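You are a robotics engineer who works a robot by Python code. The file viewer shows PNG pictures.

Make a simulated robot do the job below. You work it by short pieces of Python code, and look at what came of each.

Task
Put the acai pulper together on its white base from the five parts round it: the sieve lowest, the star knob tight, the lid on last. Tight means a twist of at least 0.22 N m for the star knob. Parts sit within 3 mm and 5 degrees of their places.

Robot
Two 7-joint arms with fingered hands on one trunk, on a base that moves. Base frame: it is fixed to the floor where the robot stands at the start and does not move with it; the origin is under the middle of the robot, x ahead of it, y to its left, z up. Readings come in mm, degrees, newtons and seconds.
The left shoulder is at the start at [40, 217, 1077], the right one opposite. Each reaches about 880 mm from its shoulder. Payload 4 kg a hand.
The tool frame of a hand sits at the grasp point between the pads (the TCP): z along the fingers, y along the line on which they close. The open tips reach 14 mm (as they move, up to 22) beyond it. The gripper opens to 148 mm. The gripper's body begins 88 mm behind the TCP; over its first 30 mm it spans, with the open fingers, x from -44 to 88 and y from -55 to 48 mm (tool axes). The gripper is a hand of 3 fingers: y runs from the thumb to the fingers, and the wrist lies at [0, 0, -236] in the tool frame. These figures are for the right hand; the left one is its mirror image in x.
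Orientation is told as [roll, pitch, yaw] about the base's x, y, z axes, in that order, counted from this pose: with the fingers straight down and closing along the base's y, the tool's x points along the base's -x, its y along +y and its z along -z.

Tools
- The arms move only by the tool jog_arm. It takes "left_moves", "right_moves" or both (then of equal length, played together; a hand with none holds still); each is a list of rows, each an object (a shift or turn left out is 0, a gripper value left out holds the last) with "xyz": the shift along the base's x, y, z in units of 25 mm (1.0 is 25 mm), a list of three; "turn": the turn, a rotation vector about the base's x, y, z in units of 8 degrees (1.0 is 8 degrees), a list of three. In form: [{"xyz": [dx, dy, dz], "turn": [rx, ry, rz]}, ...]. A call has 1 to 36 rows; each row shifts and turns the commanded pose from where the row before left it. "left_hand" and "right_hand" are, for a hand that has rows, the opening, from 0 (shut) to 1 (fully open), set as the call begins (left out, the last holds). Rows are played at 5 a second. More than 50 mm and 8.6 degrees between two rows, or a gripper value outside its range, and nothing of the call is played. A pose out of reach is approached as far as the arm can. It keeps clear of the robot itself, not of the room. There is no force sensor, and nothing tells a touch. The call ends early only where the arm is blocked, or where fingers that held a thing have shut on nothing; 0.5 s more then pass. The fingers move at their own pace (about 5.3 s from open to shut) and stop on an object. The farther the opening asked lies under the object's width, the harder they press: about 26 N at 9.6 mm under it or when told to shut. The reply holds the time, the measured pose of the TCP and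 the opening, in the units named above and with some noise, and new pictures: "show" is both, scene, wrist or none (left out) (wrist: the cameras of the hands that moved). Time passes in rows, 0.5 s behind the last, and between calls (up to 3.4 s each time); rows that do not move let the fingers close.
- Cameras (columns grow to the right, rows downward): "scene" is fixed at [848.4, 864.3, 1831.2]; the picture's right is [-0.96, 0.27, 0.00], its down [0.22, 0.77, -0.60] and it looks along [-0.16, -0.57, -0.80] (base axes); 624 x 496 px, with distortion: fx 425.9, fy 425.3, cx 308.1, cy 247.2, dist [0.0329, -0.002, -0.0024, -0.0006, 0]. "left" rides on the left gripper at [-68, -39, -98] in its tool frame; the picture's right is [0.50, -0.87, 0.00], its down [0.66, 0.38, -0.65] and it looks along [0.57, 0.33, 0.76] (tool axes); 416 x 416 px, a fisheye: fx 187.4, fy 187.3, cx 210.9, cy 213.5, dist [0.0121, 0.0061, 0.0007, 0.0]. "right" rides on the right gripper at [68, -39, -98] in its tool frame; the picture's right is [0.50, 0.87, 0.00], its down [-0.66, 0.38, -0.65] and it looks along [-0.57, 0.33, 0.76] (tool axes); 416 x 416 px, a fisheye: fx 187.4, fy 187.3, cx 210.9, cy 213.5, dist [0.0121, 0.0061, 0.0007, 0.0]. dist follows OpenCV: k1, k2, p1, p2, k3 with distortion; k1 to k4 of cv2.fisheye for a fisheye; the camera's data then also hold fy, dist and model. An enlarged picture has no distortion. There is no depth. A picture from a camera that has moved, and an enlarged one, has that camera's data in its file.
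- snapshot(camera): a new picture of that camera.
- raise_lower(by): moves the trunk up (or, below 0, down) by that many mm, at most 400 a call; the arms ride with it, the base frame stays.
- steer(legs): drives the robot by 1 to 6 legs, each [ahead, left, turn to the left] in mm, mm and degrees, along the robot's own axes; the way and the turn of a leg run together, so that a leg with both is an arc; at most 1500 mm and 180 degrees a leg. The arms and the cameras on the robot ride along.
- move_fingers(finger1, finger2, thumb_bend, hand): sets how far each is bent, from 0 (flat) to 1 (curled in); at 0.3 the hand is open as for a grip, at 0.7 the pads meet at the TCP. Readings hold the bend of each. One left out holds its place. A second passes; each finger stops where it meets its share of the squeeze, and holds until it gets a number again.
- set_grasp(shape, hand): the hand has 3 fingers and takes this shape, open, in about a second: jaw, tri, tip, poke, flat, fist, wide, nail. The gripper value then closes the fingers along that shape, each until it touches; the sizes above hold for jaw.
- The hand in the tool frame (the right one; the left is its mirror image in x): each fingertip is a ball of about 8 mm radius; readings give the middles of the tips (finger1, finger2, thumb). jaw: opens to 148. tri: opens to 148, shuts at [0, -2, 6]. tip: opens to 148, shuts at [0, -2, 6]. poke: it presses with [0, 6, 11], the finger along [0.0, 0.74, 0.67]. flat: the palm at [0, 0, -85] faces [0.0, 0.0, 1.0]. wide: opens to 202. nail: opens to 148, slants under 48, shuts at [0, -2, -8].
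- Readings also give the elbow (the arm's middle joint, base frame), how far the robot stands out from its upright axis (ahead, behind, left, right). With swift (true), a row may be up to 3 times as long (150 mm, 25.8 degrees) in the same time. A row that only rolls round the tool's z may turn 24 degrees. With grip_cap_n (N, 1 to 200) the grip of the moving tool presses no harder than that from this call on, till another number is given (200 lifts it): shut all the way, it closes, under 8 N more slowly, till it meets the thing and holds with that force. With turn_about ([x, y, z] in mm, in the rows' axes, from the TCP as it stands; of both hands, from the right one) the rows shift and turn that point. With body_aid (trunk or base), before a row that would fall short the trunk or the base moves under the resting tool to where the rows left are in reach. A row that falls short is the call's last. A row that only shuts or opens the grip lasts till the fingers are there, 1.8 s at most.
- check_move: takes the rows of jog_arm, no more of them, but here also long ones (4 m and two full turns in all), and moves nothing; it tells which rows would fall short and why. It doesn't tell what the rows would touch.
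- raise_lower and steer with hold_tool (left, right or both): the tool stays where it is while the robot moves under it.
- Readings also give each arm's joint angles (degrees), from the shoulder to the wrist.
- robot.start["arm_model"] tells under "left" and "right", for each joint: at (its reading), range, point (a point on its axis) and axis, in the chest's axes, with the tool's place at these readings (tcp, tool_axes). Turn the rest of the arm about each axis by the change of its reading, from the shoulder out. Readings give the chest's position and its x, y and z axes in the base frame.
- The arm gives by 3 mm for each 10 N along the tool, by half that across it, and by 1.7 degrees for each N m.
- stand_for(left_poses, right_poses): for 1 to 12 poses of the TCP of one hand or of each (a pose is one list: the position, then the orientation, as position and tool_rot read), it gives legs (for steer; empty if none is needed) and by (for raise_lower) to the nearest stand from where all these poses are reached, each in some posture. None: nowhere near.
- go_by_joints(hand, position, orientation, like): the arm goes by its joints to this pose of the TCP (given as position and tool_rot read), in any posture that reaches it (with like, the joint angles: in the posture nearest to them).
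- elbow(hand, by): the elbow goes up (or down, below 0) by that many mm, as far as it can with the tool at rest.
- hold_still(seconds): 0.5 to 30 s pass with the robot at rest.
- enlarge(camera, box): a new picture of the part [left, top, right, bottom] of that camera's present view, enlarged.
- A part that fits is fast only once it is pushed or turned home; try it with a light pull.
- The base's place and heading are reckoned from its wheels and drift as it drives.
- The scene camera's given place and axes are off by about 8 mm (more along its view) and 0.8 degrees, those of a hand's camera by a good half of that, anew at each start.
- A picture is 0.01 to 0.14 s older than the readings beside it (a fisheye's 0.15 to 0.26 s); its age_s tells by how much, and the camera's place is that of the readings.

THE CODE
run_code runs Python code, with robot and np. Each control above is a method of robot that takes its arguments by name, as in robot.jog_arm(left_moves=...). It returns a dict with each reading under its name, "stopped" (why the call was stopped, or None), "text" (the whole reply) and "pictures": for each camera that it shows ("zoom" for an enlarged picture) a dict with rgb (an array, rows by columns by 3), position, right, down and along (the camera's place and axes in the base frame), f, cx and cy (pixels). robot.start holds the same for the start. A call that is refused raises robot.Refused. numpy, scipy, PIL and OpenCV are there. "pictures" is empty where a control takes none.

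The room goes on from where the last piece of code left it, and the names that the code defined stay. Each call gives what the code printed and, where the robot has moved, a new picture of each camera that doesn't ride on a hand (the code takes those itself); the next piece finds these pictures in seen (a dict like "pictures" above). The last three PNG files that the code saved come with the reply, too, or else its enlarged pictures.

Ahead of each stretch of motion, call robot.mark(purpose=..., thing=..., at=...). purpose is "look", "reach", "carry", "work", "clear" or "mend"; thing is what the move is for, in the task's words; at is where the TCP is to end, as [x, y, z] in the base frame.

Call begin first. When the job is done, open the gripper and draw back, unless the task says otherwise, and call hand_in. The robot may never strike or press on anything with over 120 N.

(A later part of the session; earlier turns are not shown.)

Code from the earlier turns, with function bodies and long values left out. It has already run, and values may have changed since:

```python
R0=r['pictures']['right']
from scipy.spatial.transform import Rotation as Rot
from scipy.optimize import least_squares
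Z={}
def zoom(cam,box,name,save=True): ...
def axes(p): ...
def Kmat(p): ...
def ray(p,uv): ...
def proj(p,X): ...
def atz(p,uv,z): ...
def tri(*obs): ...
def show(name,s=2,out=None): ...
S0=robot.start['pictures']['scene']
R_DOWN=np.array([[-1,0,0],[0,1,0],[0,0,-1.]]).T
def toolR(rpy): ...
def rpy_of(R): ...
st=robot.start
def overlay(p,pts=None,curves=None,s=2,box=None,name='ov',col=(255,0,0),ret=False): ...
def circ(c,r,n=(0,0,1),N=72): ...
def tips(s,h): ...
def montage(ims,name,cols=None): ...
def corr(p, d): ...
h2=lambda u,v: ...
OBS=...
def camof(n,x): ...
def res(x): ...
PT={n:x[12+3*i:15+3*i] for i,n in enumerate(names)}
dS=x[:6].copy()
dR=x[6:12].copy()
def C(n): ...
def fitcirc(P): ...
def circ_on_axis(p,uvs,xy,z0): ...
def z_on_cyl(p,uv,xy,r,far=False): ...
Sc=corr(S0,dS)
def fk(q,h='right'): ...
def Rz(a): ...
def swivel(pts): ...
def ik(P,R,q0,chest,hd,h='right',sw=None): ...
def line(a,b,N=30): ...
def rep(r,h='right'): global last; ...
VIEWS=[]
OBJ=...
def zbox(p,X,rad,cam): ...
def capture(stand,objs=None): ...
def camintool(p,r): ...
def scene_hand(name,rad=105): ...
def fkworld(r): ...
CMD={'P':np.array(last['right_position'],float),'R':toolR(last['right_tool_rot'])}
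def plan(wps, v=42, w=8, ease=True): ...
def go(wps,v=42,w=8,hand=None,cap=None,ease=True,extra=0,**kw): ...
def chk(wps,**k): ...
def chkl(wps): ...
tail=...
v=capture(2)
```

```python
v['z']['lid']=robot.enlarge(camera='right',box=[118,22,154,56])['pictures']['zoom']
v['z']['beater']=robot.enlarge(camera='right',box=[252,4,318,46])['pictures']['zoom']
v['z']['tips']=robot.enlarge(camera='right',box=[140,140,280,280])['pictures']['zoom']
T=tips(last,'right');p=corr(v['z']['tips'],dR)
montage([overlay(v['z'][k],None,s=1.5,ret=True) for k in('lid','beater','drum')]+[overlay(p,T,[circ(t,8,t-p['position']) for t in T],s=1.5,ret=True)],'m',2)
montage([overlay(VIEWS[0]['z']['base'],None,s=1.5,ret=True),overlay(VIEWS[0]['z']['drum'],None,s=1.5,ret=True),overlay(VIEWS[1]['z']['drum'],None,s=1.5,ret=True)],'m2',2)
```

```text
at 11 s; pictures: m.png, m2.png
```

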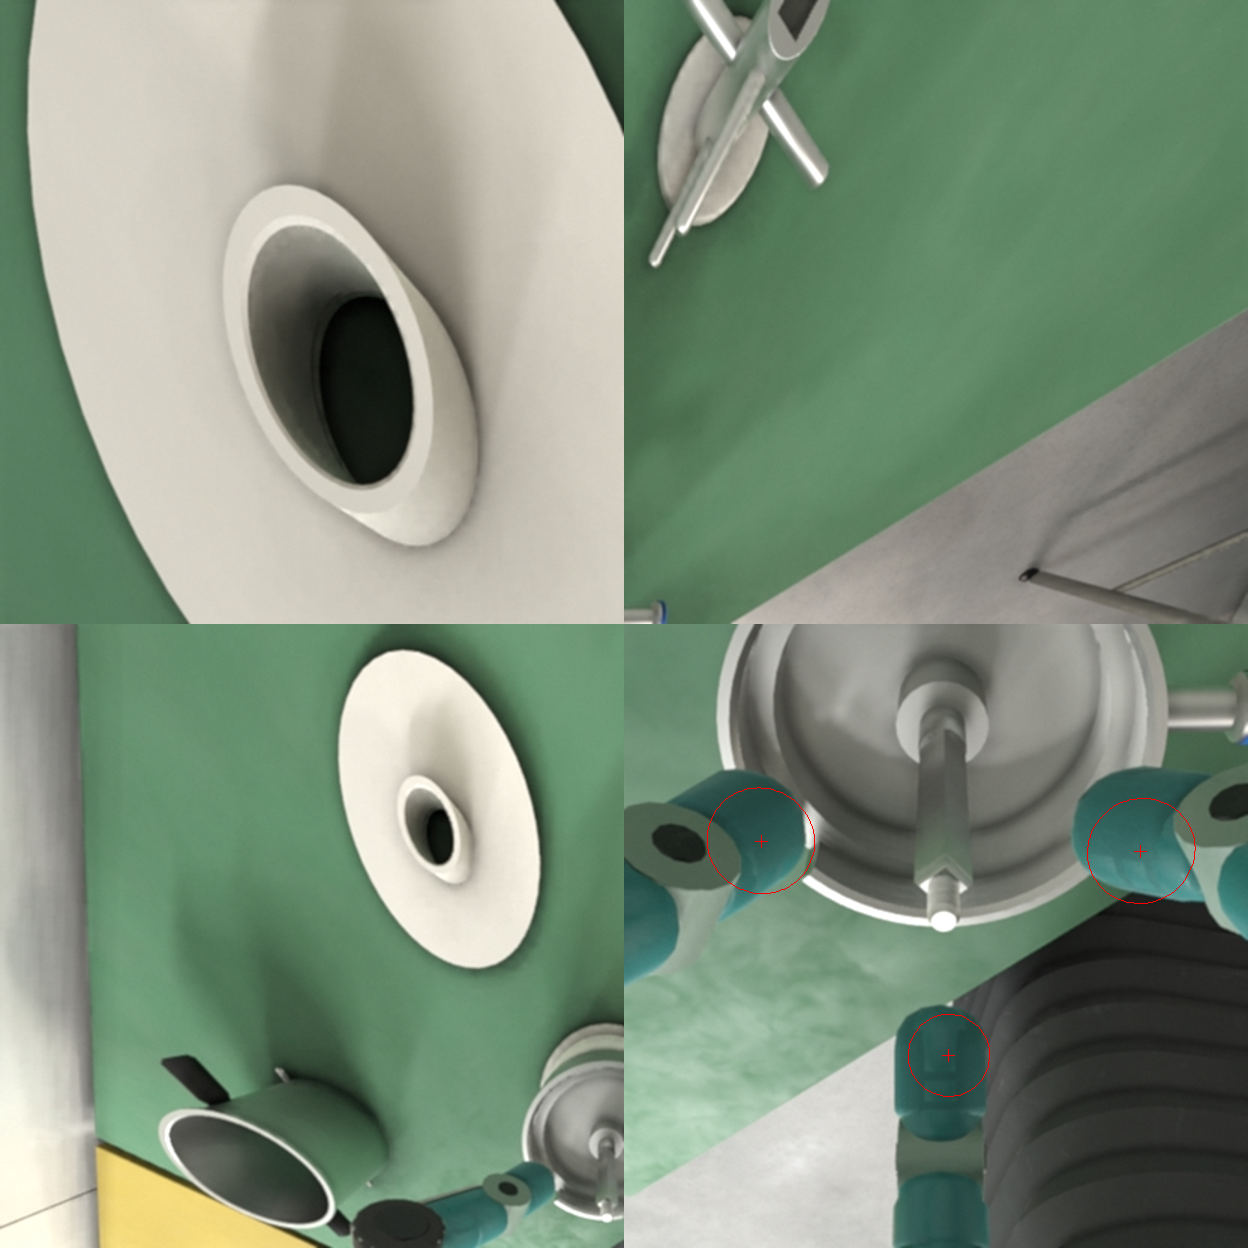

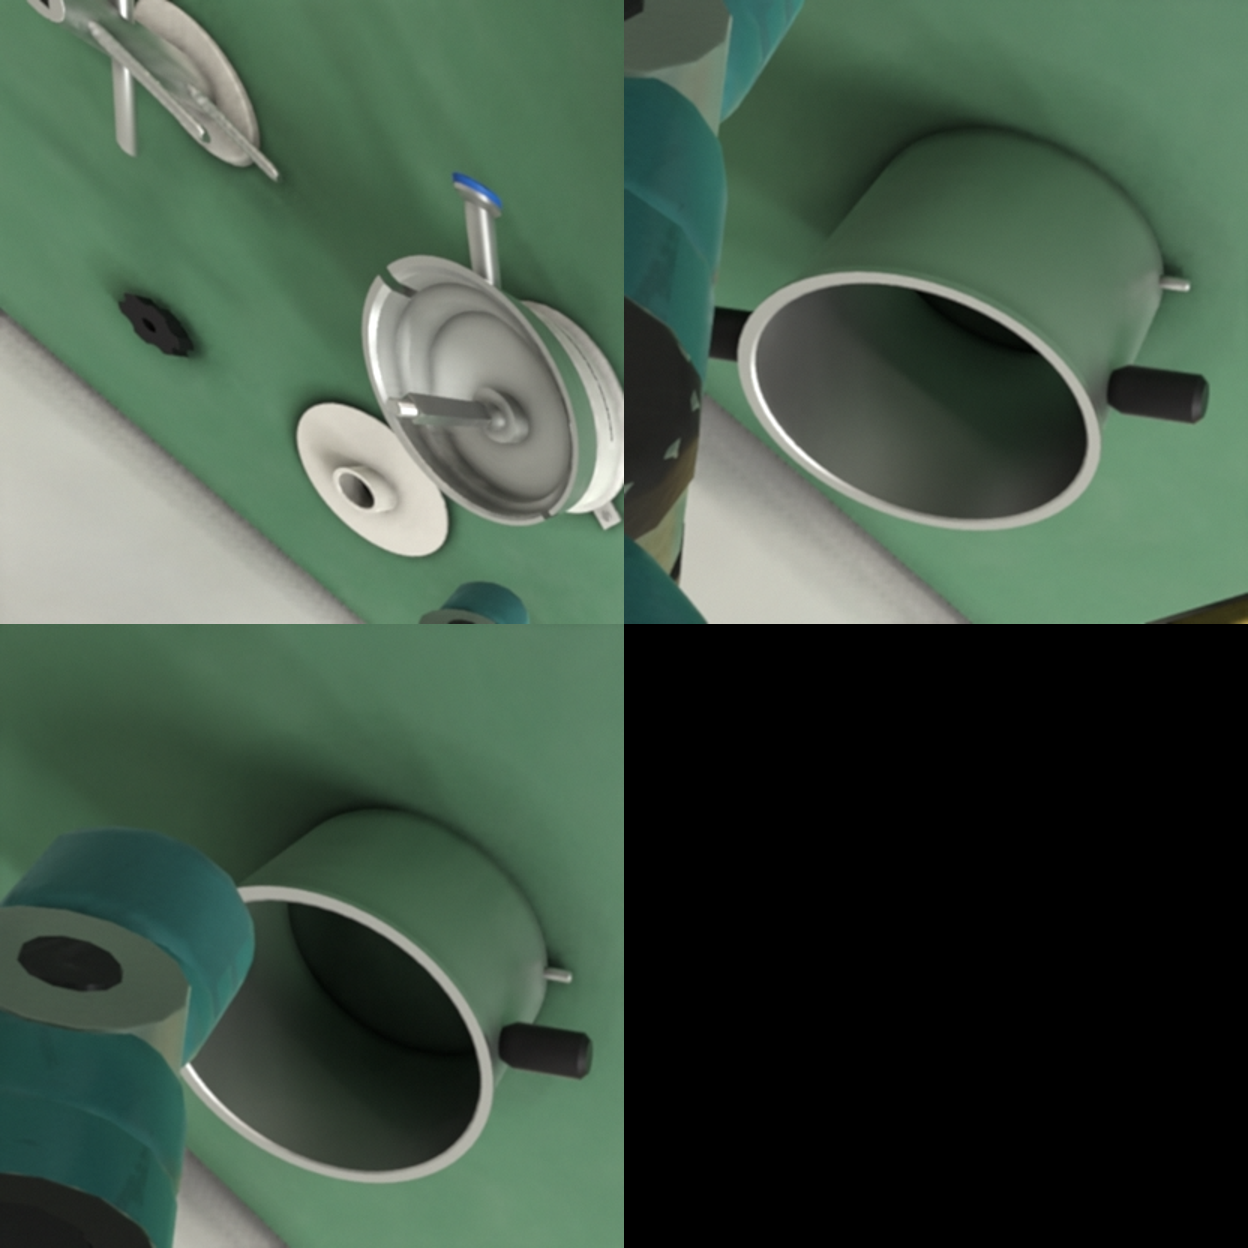

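```python
CAM_T=np.array([67.55,-39,-97.8]);_a=np.radians(40.85)
_al=np.array([-np.sin(_a)*np.cos(np.pi/6),np.sin(_a)*.5,np.cos(_a)]);_ri=np.array([.5,np.cos(np.pi/6),0]);CAM_R=np.c_[_ri,np.cross(_al,_ri),_al]
def tcp_of(v):
    p=v['full'];R1=axes(p)@CAM_R.T;R2=toolR(v['read']['right_tool_rot']);R=Rot.from_matrix([R1,R2]).mean().as_matrix()
    P1=p['position']-R@CAM_T;P2=np.array(v['read']['right_position']);return (P1+P2)/2,R
V0={'full':R0,'stand':0,'z':{k:Z[k] for k in Z if k.startswith('r')},'read':st}
VW={'a':V0,0:VIEWS[0],1:VIEWS[1],2:VIEWS[2]}
def m(u,v,s=1.5,t=624): return ((u%t+.5)/s-.5,(v%t+.5)/s-.5)
PO=[]  # (view,img,name,uv)
for nme,l in OBS.items():
    if nme in('rim','drum_top','slotA','slotB','shaft_top'):continue
    for c,uv in l: PO.append(('s' if c.startswith('s_') else 'a',c,nme,uv))
PO+=[('s','s_bowl','shaft_top',(296,44)),('a','r_base','shaft_top',h2(382,594)),(2,'shaft','shaft_top',m(828.5,470)),(0,'base','shaft_top',m(391,407)),
('s','s_sieve','sieve_top',(296,208.5)),('s','s_knob','knob',(302,223.5)),
(0,'base','knob',m(150,324)),(0,'base','lid_top',m(355,490)),(0,'base','rodB+',m(277,177)),(0,'base','rodT+',m(205,136)),
(2,'lid','lid_top',m(329,349)),(2,'beater','rodB+',m(655,263)),(2,'beater','rodT+',m(682,230)),(2,'beater','rodM-',m(821,180)),
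('s','s_drum','peg-',(486,361)),('a','r_base','peg-',h2(491,518)),(0,'drum','peg-',m(1188,285)),(1,'drum','peg-',m(570,976)),
('s','s_drum','handle-',(518,335)),('a','r_base','handle-',h2(579,630)),(0,'drum','handle-',m(1202,399)),(1,'drum','handle-',m(586,1056)),
('a','r_base','bolt',h2(122,91)),(2,'base','bolt',m(430,92))]
CO=[('s','s_base','rim',[(168,185),(315,70),(441,175),(300,293)]),('a','r_base','rim',[h2(153,415),h2(345,289),h2(508,368),h2(295,496)]),
(2,'base','rim',[m(77,310),m(278,123),m(480,310),m(250,503)]),(0,'base','rim',[m(362,330),m(420,255),m(580,455),m(520,526)]),
('s','s_bowl','boss',[(256,255),(356,250),(306,292)]),(2,'boss','boss',[m(87,960),m(232,826),m(372,955),m(150,1073),m(310,1072)]),
('s','s_drum','drum',[(140,250),(325,66),(462,200),(280,388)]),('a','r_base','drum',[h2(289,715),h2(425,649),h2(533,693),h2(395,757)]),
(0,'drum','drum',[m(738,360),m(860,270),m(1101,440),m(975,530)]),(1,'drum','drum',[m(265,886),m(495,1085),m(375,1183),m(181,1072)]),
('s','s_lid','lidD',[(115,270),(340,77),(513,222),(285,415)]),(2,'drum','lidD',[m(338,750),m(405,650),m(540,870),m(475,967)]),
('s','s_sieve','sieveD',[(44,270),(315,69),(558,226),(290,432)]),('a','r1','sieveD',[(49,108),(106,64.5),(203,140),(145,185)])]
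CAX={'rim':'shaft_top','boss':'shaft_top','drum':'drum_top','lidD':'lid_top','sieveD':'sieve_top'}
CZ={'rim':[962,72],'boss':[941,16],'drum':[934,69],'lidD':[831,70],'sieveD':[823,65]}
PT['peg-']=np.array([888,587,826.]);PT['handle-']=np.array([869,601,904.]);PT['bolt']=np.array([705,160,830.])
for k in('rim','slotA','slotB'):PT.pop(k,None)
TO=[('a',Z['s_rh'],0,(499,366),.001),('a',Z['s_rh'],1,(119,423),.001),
('a',Z['right_tip0'],0,(192,262),.015),('a',Z['right_tip1'],1,(639-416,222),.008),('a',Z['right_tip2'],2,(1072-832,270),.015),
(1,VIEWS[1]['scene'],0,m(701,326,1.5,9999),.0015),(1,VIEWS[1]['scene'],1,m(398,653,1.5,9999),.0015),(1,VIEWS[1]['scene'],2,m(243,240,1.5,9999),.0015),
(2,VIEWS[2]['scene'],0,(955-624,831-624),.001),(2,VIEWS[2]['scene'],1,(1043-624,967-624),.001),(2,VIEWS[2]['scene'],2,(846-624,964-624),.001),
(2,VIEWS[2]['z']['tips'],0,m(1128,835),.01),(2,VIEWS[2]['z']['tips'],1,m(941,1047),.008),(2,VIEWS[2]['z']['tips'],2,m(750,834),.01)]
def symtips(r):
    T=np.array(r['right_fingertips']);rr=np.hypot(T[:,0],T[:,1]).mean();a=np.radians([30,150,270]);return np.c_[rr*np.cos(a),rr*np.sin(a),np.full(3,T[:,2].mean())]
def setcam(p,P,A):
    q=dict(p);q['position']=P;q['right'],q['down'],q['along']=A.T;return q
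def handcam(p,P,R,d=None): return corr(setcam(p,P+R@CAM_T,R@CAM_R),dR if d is None else d)
def pin(P,A,p,X):
    c=(X-P)@A;return c[...,:2]/c[...,2:]*p['f']+[p['cx'],p['cy']]
def unit(p,uv):
    uv=np.atleast_2d(uv);d=np.c_[(uv-[p['cx'],p['cy']])/p['f'],np.ones(len(uv))];return d/np.linalg.norm(d,axis=1)[:,None]
rv=lambda d:Rot.from_rotvec(np.radians(d)).as_matrix()
def BA():
    global dS,dR,Sc,POSE
    pn=list(PT);cn=list(CZ);vn=list(VW);base={k:tcp_of(VW[k]) for k in vn};AS=axes(S0)
    def unpack(x):
        i=18;pose={}
        for k in vn:
            P,R=base[k];P=P+x[i:i+3];R=rv(x[i+3:i+6])@R;i+=6;s=VW[k]['stand']
            if s<2:o=x[12+3*s:15+3*s];Q=Rz(o[2]);c0=np.array([250,400,0]);P=Q@(P-c0)+c0+[o[0],o[1],0];R=Q@R
            pose[k]=(P,R)
        pts={k:x[i+3*j:i+3*j+3] for j,k in enumerate(pn)};i+=3*len(pn)
        cz={k:x[i+2*j:i+2*j+2] for j,k in enumerate(cn)}
        cam={'s':(S0['position']+AS@x[:3],AS@rv(x[3:6]))};Q=CAM_R@rv(x[9:12])
        for k in vn:P,R=pose[k];cam[k]=(P+R@(CAM_T+CAM_R@x[6:9]),R@Q)
        return pose,pts,cz,cam
    def res(x,verbose=False):
        pose,pts,cz,cam=unpack(x)
        r=[x[:3]/9,x[3:6]/.8,x[6:9]/3,x[9:12]/.4,x[12:15]/[7,7,.6],x[15:18]/[3,3,.3],(x[18:18+6*len(vn)].reshape(-1,6)/[.4,.4,.4,.08,.08,.08]).ravel(),[pts['drum_top'][2]-cz['drum'][0]]];lab=['pr']*len(r)
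        for k,im,nme,uv in PO:
            p=Z[im] if k=='s' else VW[k]['z'][im];P,A=cam[k];d=(pts[nme]-P)@A;D=np.linalg.norm(d)
            r.append((d/D-unit(p,uv)[0])*D/np.hypot(.8 if nme[:3] in('rod','han','blu','peg','bol') else .25,D*.7/p['f']));lab.append((k,im,nme))
        for k,im,nme,uv in CO:
            p=Z[im] if k=='s' else VW[k]['z'][im];P,A=cam[k];d=unit(p,uv)@A.T;t=(cz[nme][0]-P[2])/d[:,2];X=P+d*t[:,None]
            r.append((np.hypot(*(X[:,:2]-pts[CAX[nme]][:2]).T)-cz[nme][1])/np.hypot(.3,t*.8/p['f']));lab.append((k,im,nme))
        for k,p,i,uv,sg in TO:
            P,R=pose[k];X=P+R@symtips(VW[k]['read'])[i];Pc,A=cam['s' if p['position'][2]>1800 else k];d=(X-Pc)@A
            r.append((d/np.linalg.norm(d)-unit(p,uv)[0])/sg);lab.append((k,'tip',i,p['position'][2]>1800))
        if verbose:
            for a,b in zip(lab,r):
                if np.abs(b).max()>2:print('  big',a,np.round(b,1))
        return np.concatenate(r)
    x0=np.r_[dS,dR,np.zeros(6+6*len(vn)),np.concatenate([PT[k] for k in pn]),np.concatenate([CZ[k] for k in cn])]
    s=least_squares(res,x0,loss='soft_l1',f_scale=2);x=s.x;sd=np.sqrt(np.diag(np.linalg.pinv(s.jac.T@s.jac)));res(x,True)
    POSE,pts,cz,cam=unpack(x);dS=x[:6].copy();dR=x[6:12].copy();Sc=corr(S0,dS)
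    print('cost',round(s.cost,1),'dS',dS.round(2),'dR',dR.round(2),sd[6:12].round(2),'odo',x[12:18].round(2))
    for j,k in enumerate(pn):PT[k]=pts[k].copy();i=18+6*len(vn)+3*j;print(k,PT[k].round(1),sd[i:i+3].round(1))
    for k in cn:CZ[k]=cz[k].copy()
    print({k:CZ[k].round(1).tolist() for k in cn})
BA()
```

```text
cost 24.1 dS [13.65 -3.95  1.32  0.53  0.37 -0.66] dR [ 0.71 -4.09  2.25 -0.62 -0.44  0.13] [0.63 0.58 0.82 0.09 0.14 0.13] odo [ 1.64  5.08  0.43 -0.78  1.03  0.12]
sieve_top [ 789.8 -165.7  840.7] [1.4 1.5 1.6]
beat_top [806.5  20.9 906.2] [1.  1.1 1.2]
rodT- [821.1 -32.7 893. ] [1.3 1.4 1.6]
rodT+ [791.9  75.5 892.8] [1.1 1.1 1.5]
rodB- [821.7 -32.6 845.6] [1.4 1.4 1.7]
rodB+ [791.8  75.  845.9] [1.1 1.1 1.6]
rodM- [752.5   6.3 868.3] [1.2 1.3 1.5]
knob [986.   55.  844.9] [1.1 1.2 1.5]
lid_top [939.2 214.5 864. ] [0.9 0.9 1.4]
shaft_top [ 717.7  267.8 1051.5] [0.6 0.6 0.8]
blue [640.1 190.2 934.9] [1.1 1.2 1.4]
drum_top [949.4 547.  938.3] [1.  0.9 1.6]
peg- [888.5 595.6 831.9] [1.3 1.1 2. ]
handle- [868.6 610.1 910. ] [1.2 1.1 1.7]
bolt [710.3 178.1 834.8] [1.1 1.1 1.9]
{'rim': [966.5, 71.6], 'boss': [945.5, 15.9], 'drum': [938.3, 69.0], 'lidD': [836.4, 69.6], 'sieveD': [828.0, 64.4]}
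at 11 s; pictures: none, as the robot has not moved
```

```python
wps=[([770,60,1015],None),([788,-125,925],None),([790,-166,878],None)]
chk(wps)
r=go(wps,hand=44/148)
```

```text
every row is in reach
right fingertips at the last pose, as now bent (base frame): [[781.0, -199.0, 872.0], [768.0, -145.0, 872.0], [822.0, -159.0, 872.0]]
t 14.2 stopped None | P [791.3, -168.1, 878.1] rot [0.2, -0.1, 105.2] open 43.0
   q [114.9, 111.0, -113.7, 66.9, -130.7, 104.6, -57.4] elbow [521.4, -93.2, 1138.0] tips [[25.3, 14.0, 6.9], [-26.7, 15.0, 6.3], [-0.2, -30.3, 5.6]] [0.58, 0.58, 0.58] base [253.2, 410.4, 32.8] [258.6, 409.5, 1191.6]
   rows 13 meas-cmd [ 1.3 -2.1  0.1] [0.04 0.22 0.2 ]
at 14 s; pictures: scene
```

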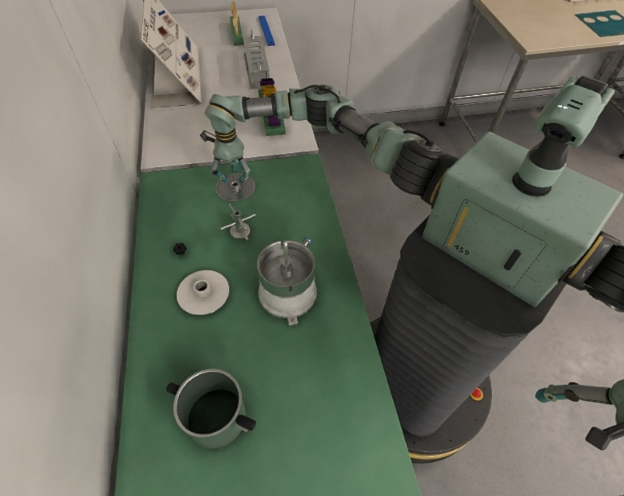

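```python
def setobj():
    OBJ.update(sieve=(PT['sieve_top']-[0,0,10],72),hub=(PT['sieve_top']-[0,0,4],22),beater=(PT['beat_top']-[0,0,35],70),knob=(PT['knob']-[0,0,7],28),lid=(PT['lid_top']-[0,0,25],78),base=(PT['shaft_top']-[0,0,70],95),shaft=(PT['shaft_top']-[0,0,12],24))
    OBJ.pop('boss',None)
setobj()
v=capture(2);v['scene']=scene_hand('s_h3',70);VW[3]=v
P,R=tcp_of(v);print(P,rpy_of(R))
def cur_curves(): return [circ(np.r_[PT[CAX[k]][:2],CZ[k][0]],CZ[k][1]) for k in CZ]
overlay(handcam(v['full'],P,R),[PT[k] for k in PT],s=2)
montage([overlay(handcam(v['z'][k],P,R),[PT[k] for k in PT],s=1.5,ret=True) for k in('hub','sieve','beater') if k in v['z']]+[overlay(corr(v['scene'],dS),P+symtips(last)@R.T,s=1,ret=True)],'m',2)
```

```text
view 3 ['sieve', 'beater', 'hub'] [ 848.2 -223.9  976.3]
[ 791.84713641 -168.51973516  878.43037961] [ 2.55661438e-01 -7.26773777e-02  1.05206252e+02]
at 14 s; pictures: ov.png, m.png
```

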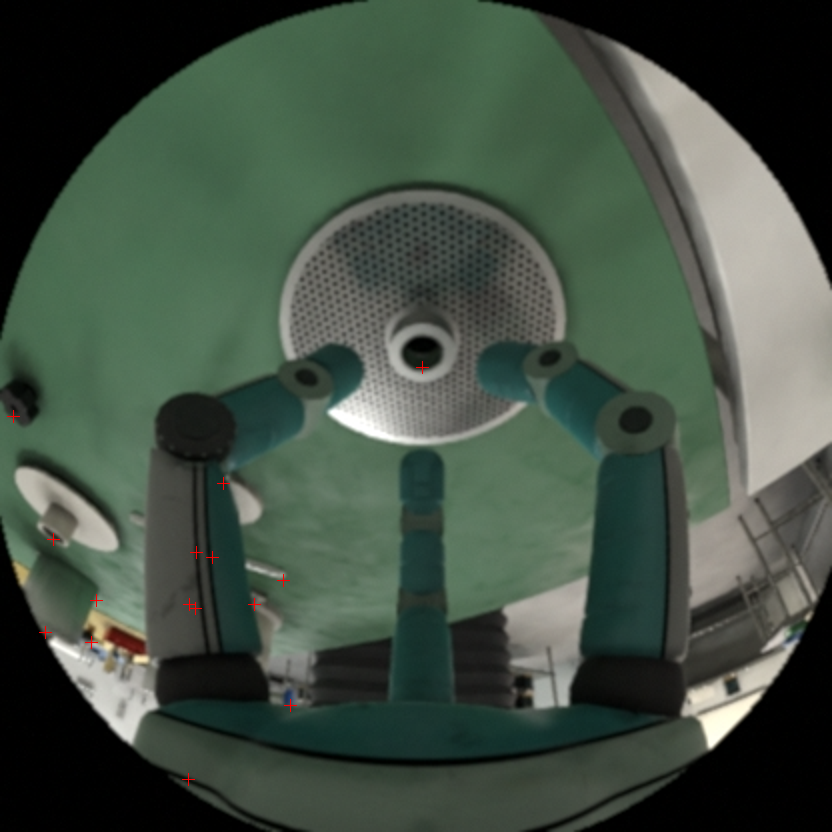

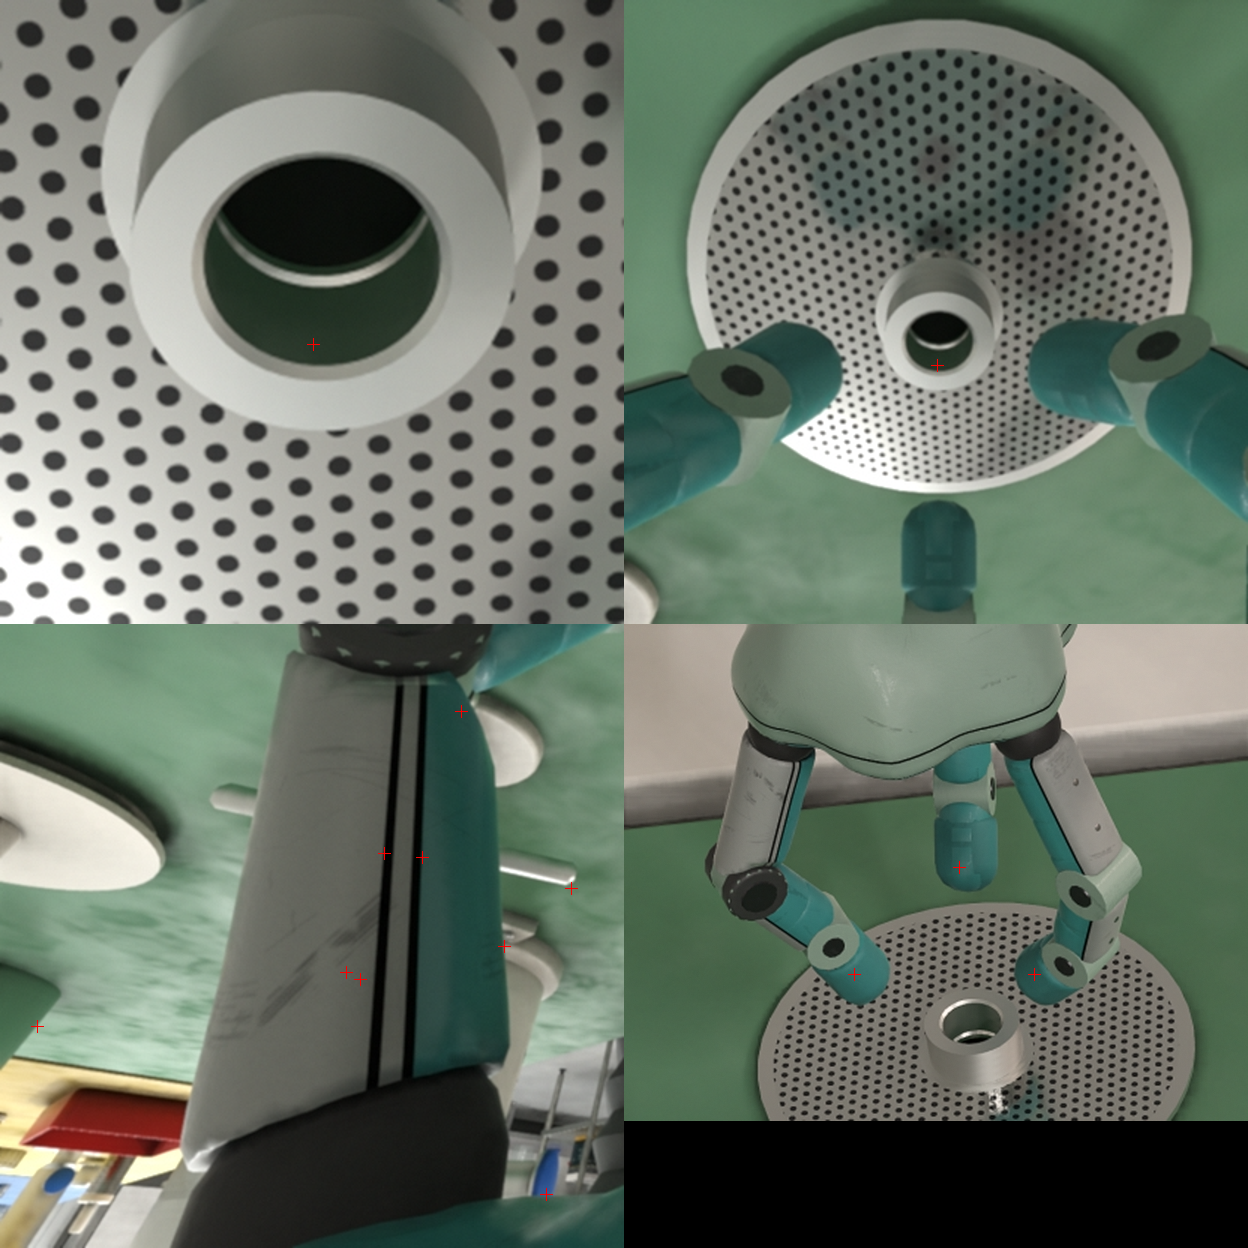

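```python
v['z']['knob']=robot.enlarge(camera='right',box=[0,186,28,216])['pictures']['zoom']
v['z']['lid']=robot.enlarge(camera='right',box=[5,228,63,282])['pictures']['zoom']
v['z']['tips']=robot.enlarge(camera='right',box=[140,140,280,280])['pictures']['zoom']
T=P+symtips(last)@R.T;p=handcam(v['z']['tips'],P,R)
montage([overlay(handcam(v['z'][k],P,R),[PT[k] for k in PT],s=1.5,ret=True) for k in('knob','lid')]+[overlay(p,T,[circ(t,8,t-p['position']) for t in T],s=1.5,ret=True)],'m',2)
```

```text
at 14 s; pictures: m.png
```

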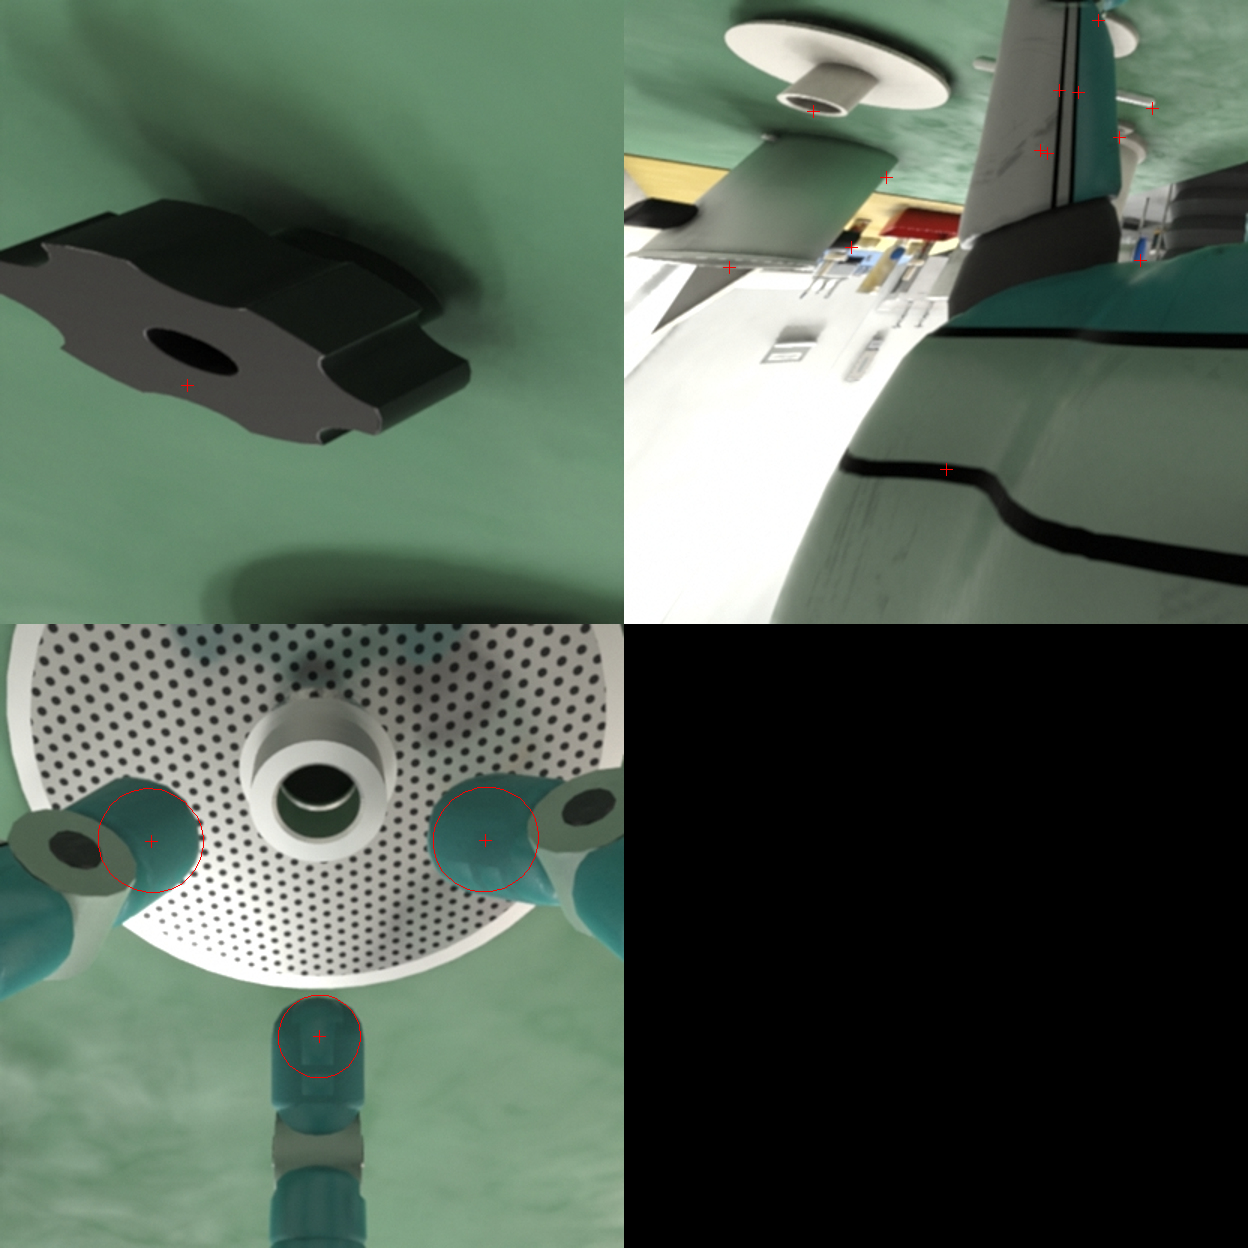

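```python
PO+=[(3,'hub','sieve_top',m(323,269)),(3,'knob','knob',m(192,351)),(3,'lid','lid_top',m(813,105)),(3,'beater','rodM-',m(574,875))]
CO+=[(3,'sieve','sieveD',[m(687,262),m(940,19),m(1192,250),m(940,492)]),(3,'hub','hub',[m(129,262),m(323,91),m(516,258),m(323,430)]),('s','s_sieve','hub',[(240,209),(297,169),(351,206),(296,248)])]
CAX['hub']='sieve_top';CZ['hub']=[838,14]
TO+=[(3,v['scene'],0,(966-624,863-624),.001),(3,v['scene'],1,(1045-624,975-624),.001),(3,v['scene'],2,(860-624,975-624),.001),
(3,v['z']['tips'],0,m(484,837),.01),(3,v['z']['tips'],1,m(318,1039),.008),(3,v['z']['tips'],2,m(146,837),.01)]
BA()
for k in VW:
    P,R=tcp_of(VW[k]);print(k,(POSE[k][0]-P).round(2),np.degrees(Rot.from_matrix(POSE[k][1]@R.T).as_rotvec()).round(2))
```

```text
big pr [ 0.   0.   0.8  0.2 -0.   0.1 -0.1  0.   0.2 -0.  -0.3  0.  -0.6 -0.1
  0.1 -0.   0.3 -0.2  1.4 -0.4 -2.5 -0.2 -0.1  0.2 -0.5  0.4  0.6  0.4
 -0.  -0.2]
cost 31.9 dS [15.1  -5.07 -2.83  0.47  0.27 -0.81] dR [ 0.72 -4.12  1.4  -0.62 -0.33  0.05] [0.48 0.48 0.61 0.09 0.11 0.09] odo [ 1.44  1.23  0.41 -1.18  0.96  0.11]
sieve_top [ 792.  -169.3  837.3] [0.6 0.6 0.8]
beat_top [808.1  18.9 903.7] [0.5 0.6 0.8]
rodT- [823.  -35.1 890.4] [0.9 0.9 1.2]
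rodT+ [793.2  73.7 890.5] [0.8 0.8 1.1]
rodB- [823.6 -34.9 842.6] [0.9 0.9 1.2]
rodB+ [793.1  73.3 843.2] [0.8 0.8 1.2]
rodM- [753.7   3.9 865.6] [0.7 0.8 0.9]
knob [988.6  53.5 841.8] [0.6 0.6 0.9]
lid_top [941.  214.  861.5] [0.6 0.6 1. ]
shaft_top [ 718.   267.2 1050.7] [0.5 0.5 0.7]
blue [640.2 188.8 933.1] [0.9 1.  1.2]
drum_top [950.3 548.3 936.6] [0.9 0.7 1.4]
peg- [889.  597.1 829.5] [1.2 1.  1.7]
handle- [868.9 611.5 908.2] [1.1 0.9 1.5]
bolt [710.6 176.9 832.4] [0.9 1.  1.7]
{'rim': [965.0, 72.0], 'boss': [944.1, 16.0], 'drum': [936.6, 69.3], 'lidD': [833.6, 70.0], 'sieveD': [824.5, 64.8], 'hub': [837.6, 14.0]}
a [5.15 2.58 0.32] [ 0.02 -0.    0.41]
0 [-1.28  1.65  0.07] [-0.   -0.02  0.12]
1 [-0.22 -0.04  0.03] [-0.    0.02 -0.02]
2 [ 0.55 -0.14 -1.  ] [-0.02 -0.01  0.01]
3 [-0.21  0.17  0.22] [ 0.04 -0.   -0.02]
at 14 s; pictures: none, as the robot has not moved
```

```python
setobj()
CMD['P']=POSE[3][0].copy()
robot.mark(purpose='reach',thing='sieve',at=[792,-169.3,840])
r=go([([792,-169.3,840],None)],v=15)
r=rep(robot.jog_arm(right_moves=[{}],right_hand=0.0))
```

```text
t 15.4 stopped None | P [790.7, -169.0, 838.4] rot [0.3, -0.1, 105.2] open 43.0
   q [119.8, 110.9, -123.4, 64.2, -126.6, 97.3, -55.1] elbow [524.2, -91.3, 1126.8] tips [[25.3, 14.0, 6.9], [-26.7, 15.0, 6.3], [-0.2, -30.3, 5.6]] [0.58, 0.58, 0.58] base [253.2, 410.4, 32.8] [258.8, 409.3, 1191.6]
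   rows 4 meas-cmd [-1.3  0.3 -1.6] [0.02 0.32 0.2 ]
t 17.6 stopped None | P [791.4, -169.3, 839.8] rot [0.2, -0.1, 105.2] open 23.6
   q [119.8, 110.9, -123.4, 64.4, -126.6, 97.2, -54.9] elbow [524.2, -91.3, 1126.8] tips [[15.3, 9.1, 6.3], [-14.2, 9.8, 5.5], [0.3, -18.8, 4.6]] [0.65, 0.65, 0.63] base [253.2, 410.4, 32.8] [259.0, 409.1, 1191.6]
at 18 s; pictures: scene
```

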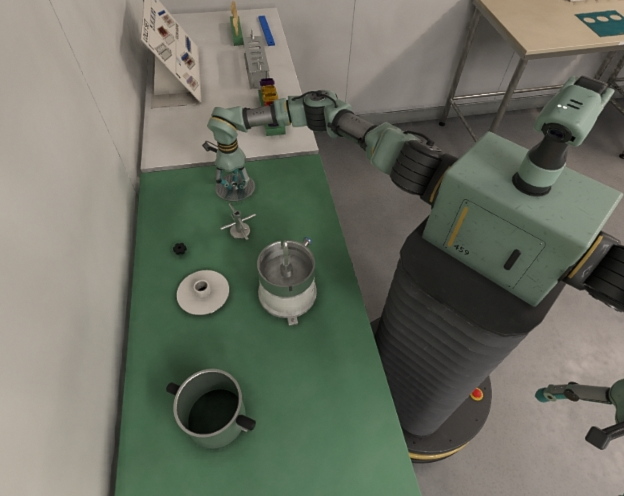

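```python
def look(items,scene=None,name='m',pts=None,curves=None):
    # items: dict name->(X,rad) for the hand camera; scene: list of (X,rad)
    p=robot.snapshot(camera='right')['pictures']['right'];v={'full':p,'stand':2,'z':{},'read':last,'s':[]};P,R=tcp_of(v);v['P'],v['R']=P,R;pc=handcam(p,P,R);ims=[];v['c']={}
    for k,(X,rad) in items.items():
        v['z'][k]=robot.enlarge(camera='right',box=zbox(pc,X,rad,'right'))['pictures']['zoom'];v['c'][k]=handcam(v['z'][k],P,R)
        ims.append(overlay(v['c'][k],pts,curves,s=1.5,ret=True))
    for X,rad in scene or []:
        q=corr(robot.enlarge(camera='scene',box=zbox(Sc,X,rad,'scene'))['pictures']['zoom'],dS);v['s'].append(q);ims.append(overlay(q,pts,curves,s=1,ret=True))
    montage(ims,name,2);VIEWS.append(v);print('view',len(VIEWS)-1,'tcp',P.round(2),rpy_of(R).round(2),'cmd',CMD['P'].round(2),CMD['E']);return v
h=PT['sieve_top']
v=look({'hub':(h,24),'sieve':(h-[0,0,10],70)},[(h,45)],pts=[h])
```

```text
view 4 tcp [ 792.03 -168.16  839.29] [  0.21  -0.12 105.19] cmd [ 792.  -169.3  840. ] [  0.   0. 105.]
at 18 s; pictures: m.png
```

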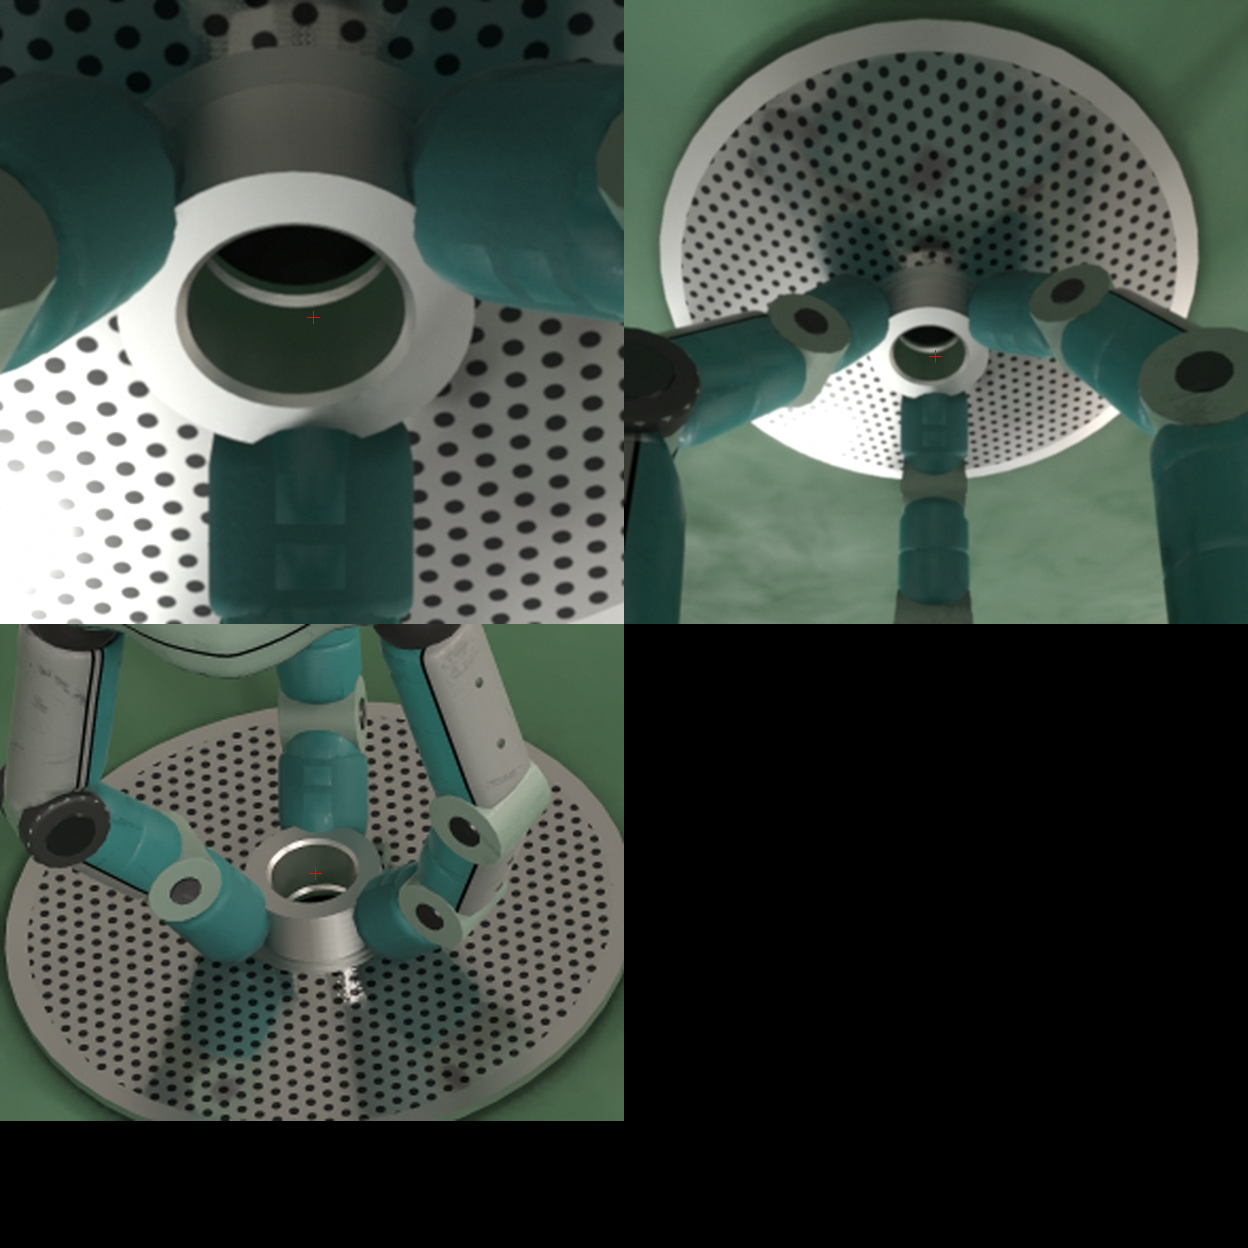

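```python
def toolcam(p): return handcam(p,np.zeros(3),R_DOWN)   # camera in a frame at the TCP, z up, yaw 0
def fit_hcirc(p,uvs,r,c0):
    def f(c): P=atz(p,uvs,c[2]);return np.hypot(*(P[:,:2]-c[:2]).T)-r
    s=least_squares(f,c0);return s.x.round(2),np.abs(s.fun).max().round(2)
print(fit_hcirc(toolcam(v['z']['hub']),[m(119,318),m(296,171),m(474,308),m(200,424),m(420,410)],14,[0,0,-2]))
print(fit_hcirc(toolcam(v['z']['sieve']),[m(660,245),m(925,19),m(1198,245),m(890,477),m(985,474)],64.8,[0,0,-15]))
SH=PT['shaft_top'].copy()
wps=[([792,-169.3,875],None),([780,-105,975],None),([745,100,1070],None),([725,205,1090],None),([SH[0],SH[1],1082],None)]
chk(wps+[([SH[0],SH[1],965],None)],v=36)
```

```text
(array([-0.51, -0.82, -1.7 ]), np.float64(0.08))
(array([ -0.75,  -1.3 , -14.62]), np.float64(0.24))
every row is in reach
right fingertips at the last pose, as now bent (base frame): [[712.0, 250.0, 958.0], [703.0, 280.0, 959.0], [735.0, 273.0, 959.0]]
at 18 s; pictures: scene
```

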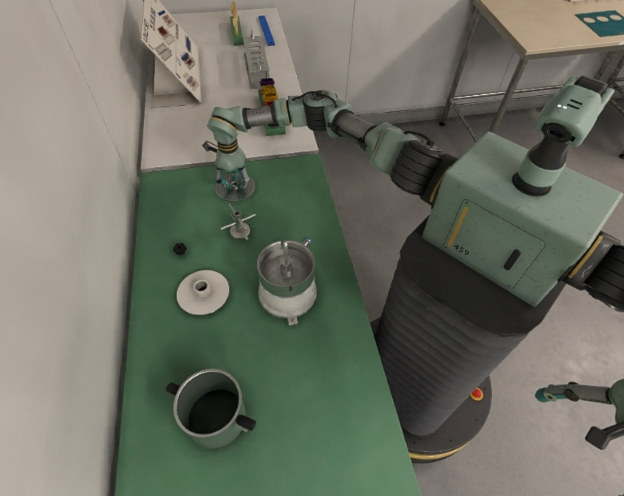

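```python
robot.mark(purpose='carry',thing='sieve',at=[717,267.5,967])
wps[-1]=([SH[0]-1,SH[1]+.3,1082],None)
r=go(wps,v=36)
```

```text
t 21.5 stopped None | P [715.7, 268.4, 1082.0] rot [0.2, 0.0, 105.2] open 23.6
   q [92.7, 77.6, -63.9, 130.8, -126.8, 144.0, 17.8] elbow [684.3, 12.2, 1208.9] tips [[15.9, 8.8, 4.1], [-14.2, 9.8, 5.5], [0.3, -18.8, 4.6]] [0.65, 0.65, 0.63] base [253.2, 410.4, 32.8] [259.2, 411.2, 1191.9]
   rows 17 meas-cmd [-1.3  0.9  0. ] [-0.05  0.19  0.2 ]
at 21 s; pictures: scene
```

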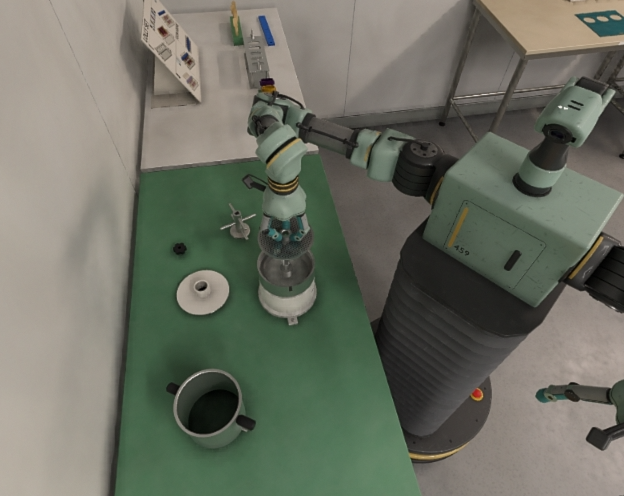

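```python
h=CMD['P']-[0,0,2]
v=look({'hub':(h,24),'sieve':(h-[0,0,45],95)},[(h,30),(h-[0,0,70],125)],pts=[[SH[0],SH[1],1080.3]],curves=[circ([SH[0],SH[1],965],72),circ([SH[0],SH[1],1067.4],64.8)])
```

```text
view 5 tcp [ 716.02  267.78 1082.16] [1.900e-01 1.000e-02 1.052e+02] cmd [ 717.    267.45 1082.  ] [  0.   0. 105.]
at 21 s; pictures: m.png
```

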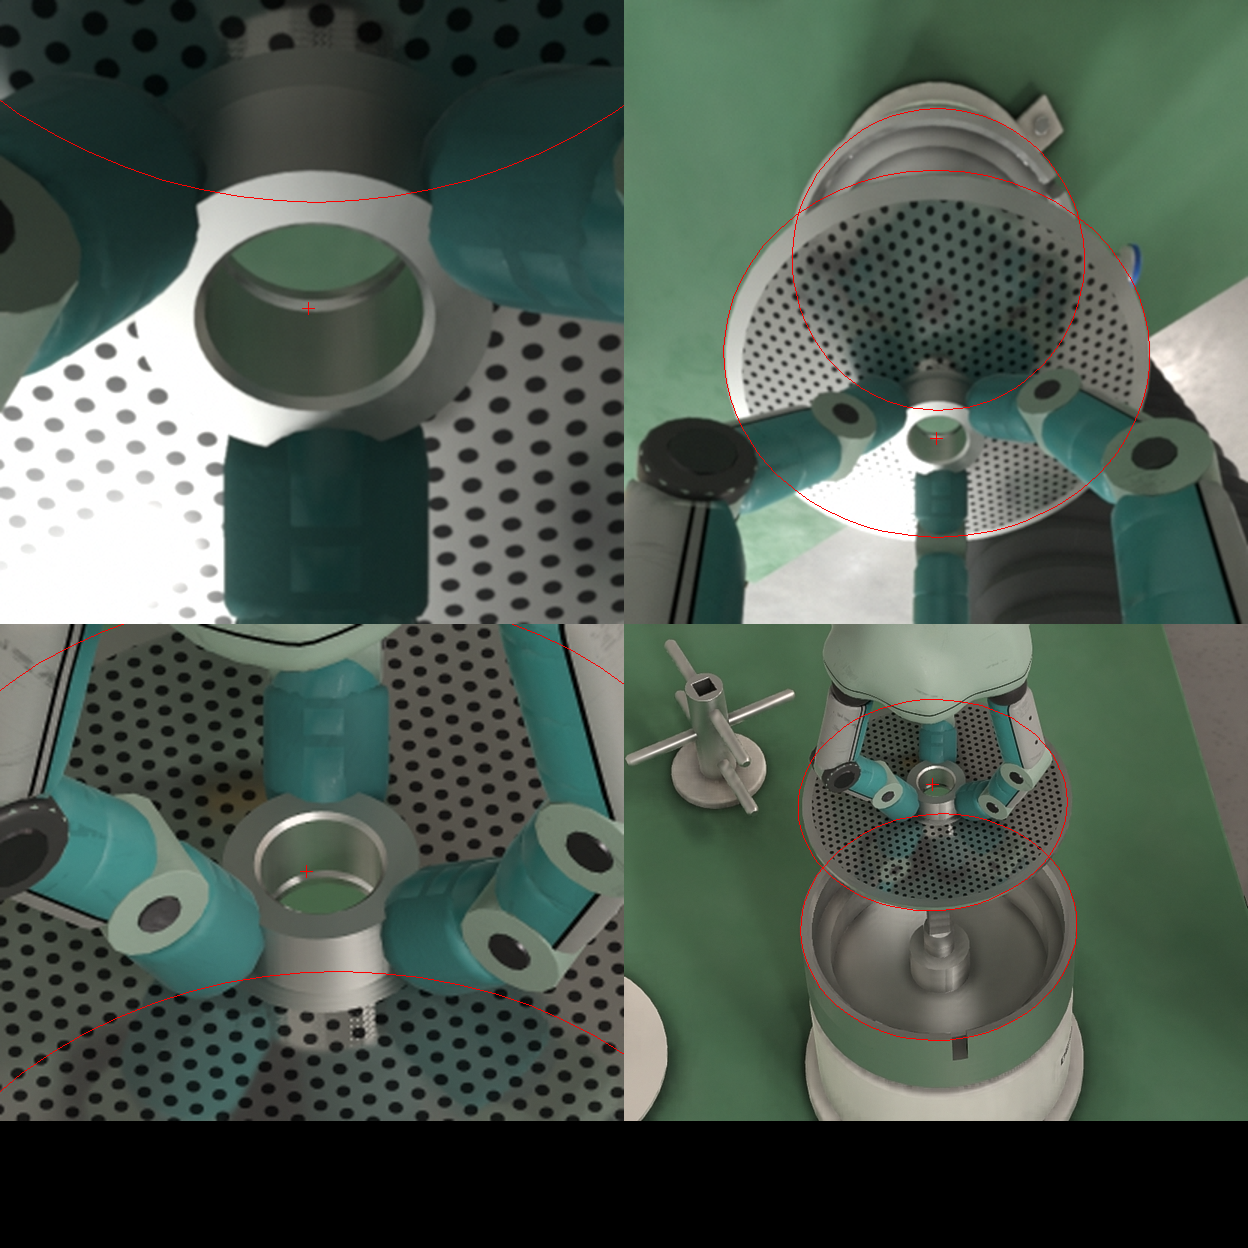

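```python
X,e=tri((v['c']['hub'],m(315,319)),(v['s'][0],(322,863-624)));print(X,e,SH-X)
d=SH-X
r=go([([CMD['P'][0]+d[0],CMD['P'][1]+d[1],1058],None)],v=12)
```

```text
[ 716.3  267.2 1080.9] [0.8, 0.8] [  1.70192251  -0.04808416 -30.19746357]
t 23.4 stopped None | P [717.1, 268.2, 1057.1] rot [0.3, -0.1, 105.2] open 23.5
   q [87.5, 78.8, -63.6, 132.4, -125.9, 137.7, 21.4] elbow [680.4, 6.9, 1201.4] tips [[15.9, 8.8, 4.1], [-16.4, 9.0, 5.4], [0.3, -18.8, 4.6]] [0.65, 0.65, 0.63] base [253.2, 410.4, 32.8] [259.2, 411.2, 1191.9]
   rows 4 meas-cmd [-1.6  0.8 -0.9] [0.02 0.32 0.2 ]
at 23 s; pictures: scene
```

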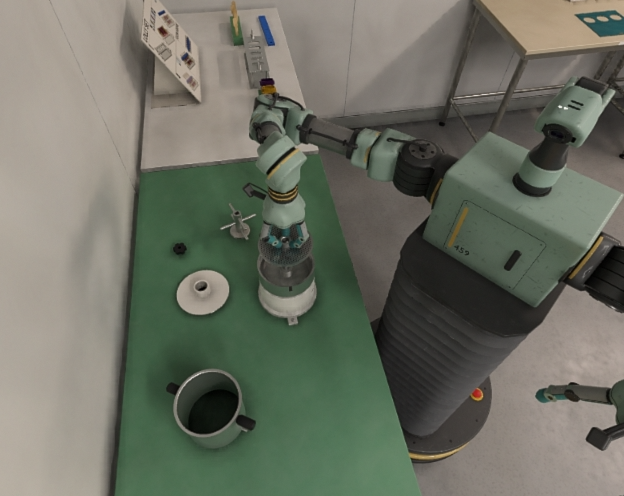

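```python
h=CMD['P']-[0,0,2]
v=look({'hub':(h,22)},[(h,24)],pts=[[SH[0],SH[1],h[2]],SH])
```

```text
view 6 tcp [ 718.26  268.57 1057.72] [ 2.0000e-01 -9.0000e-02  1.0517e+02] cmd [ 718.7  267.4 1058. ] [  0.   0. 105.]
at 23 s; pictures: m.png
```

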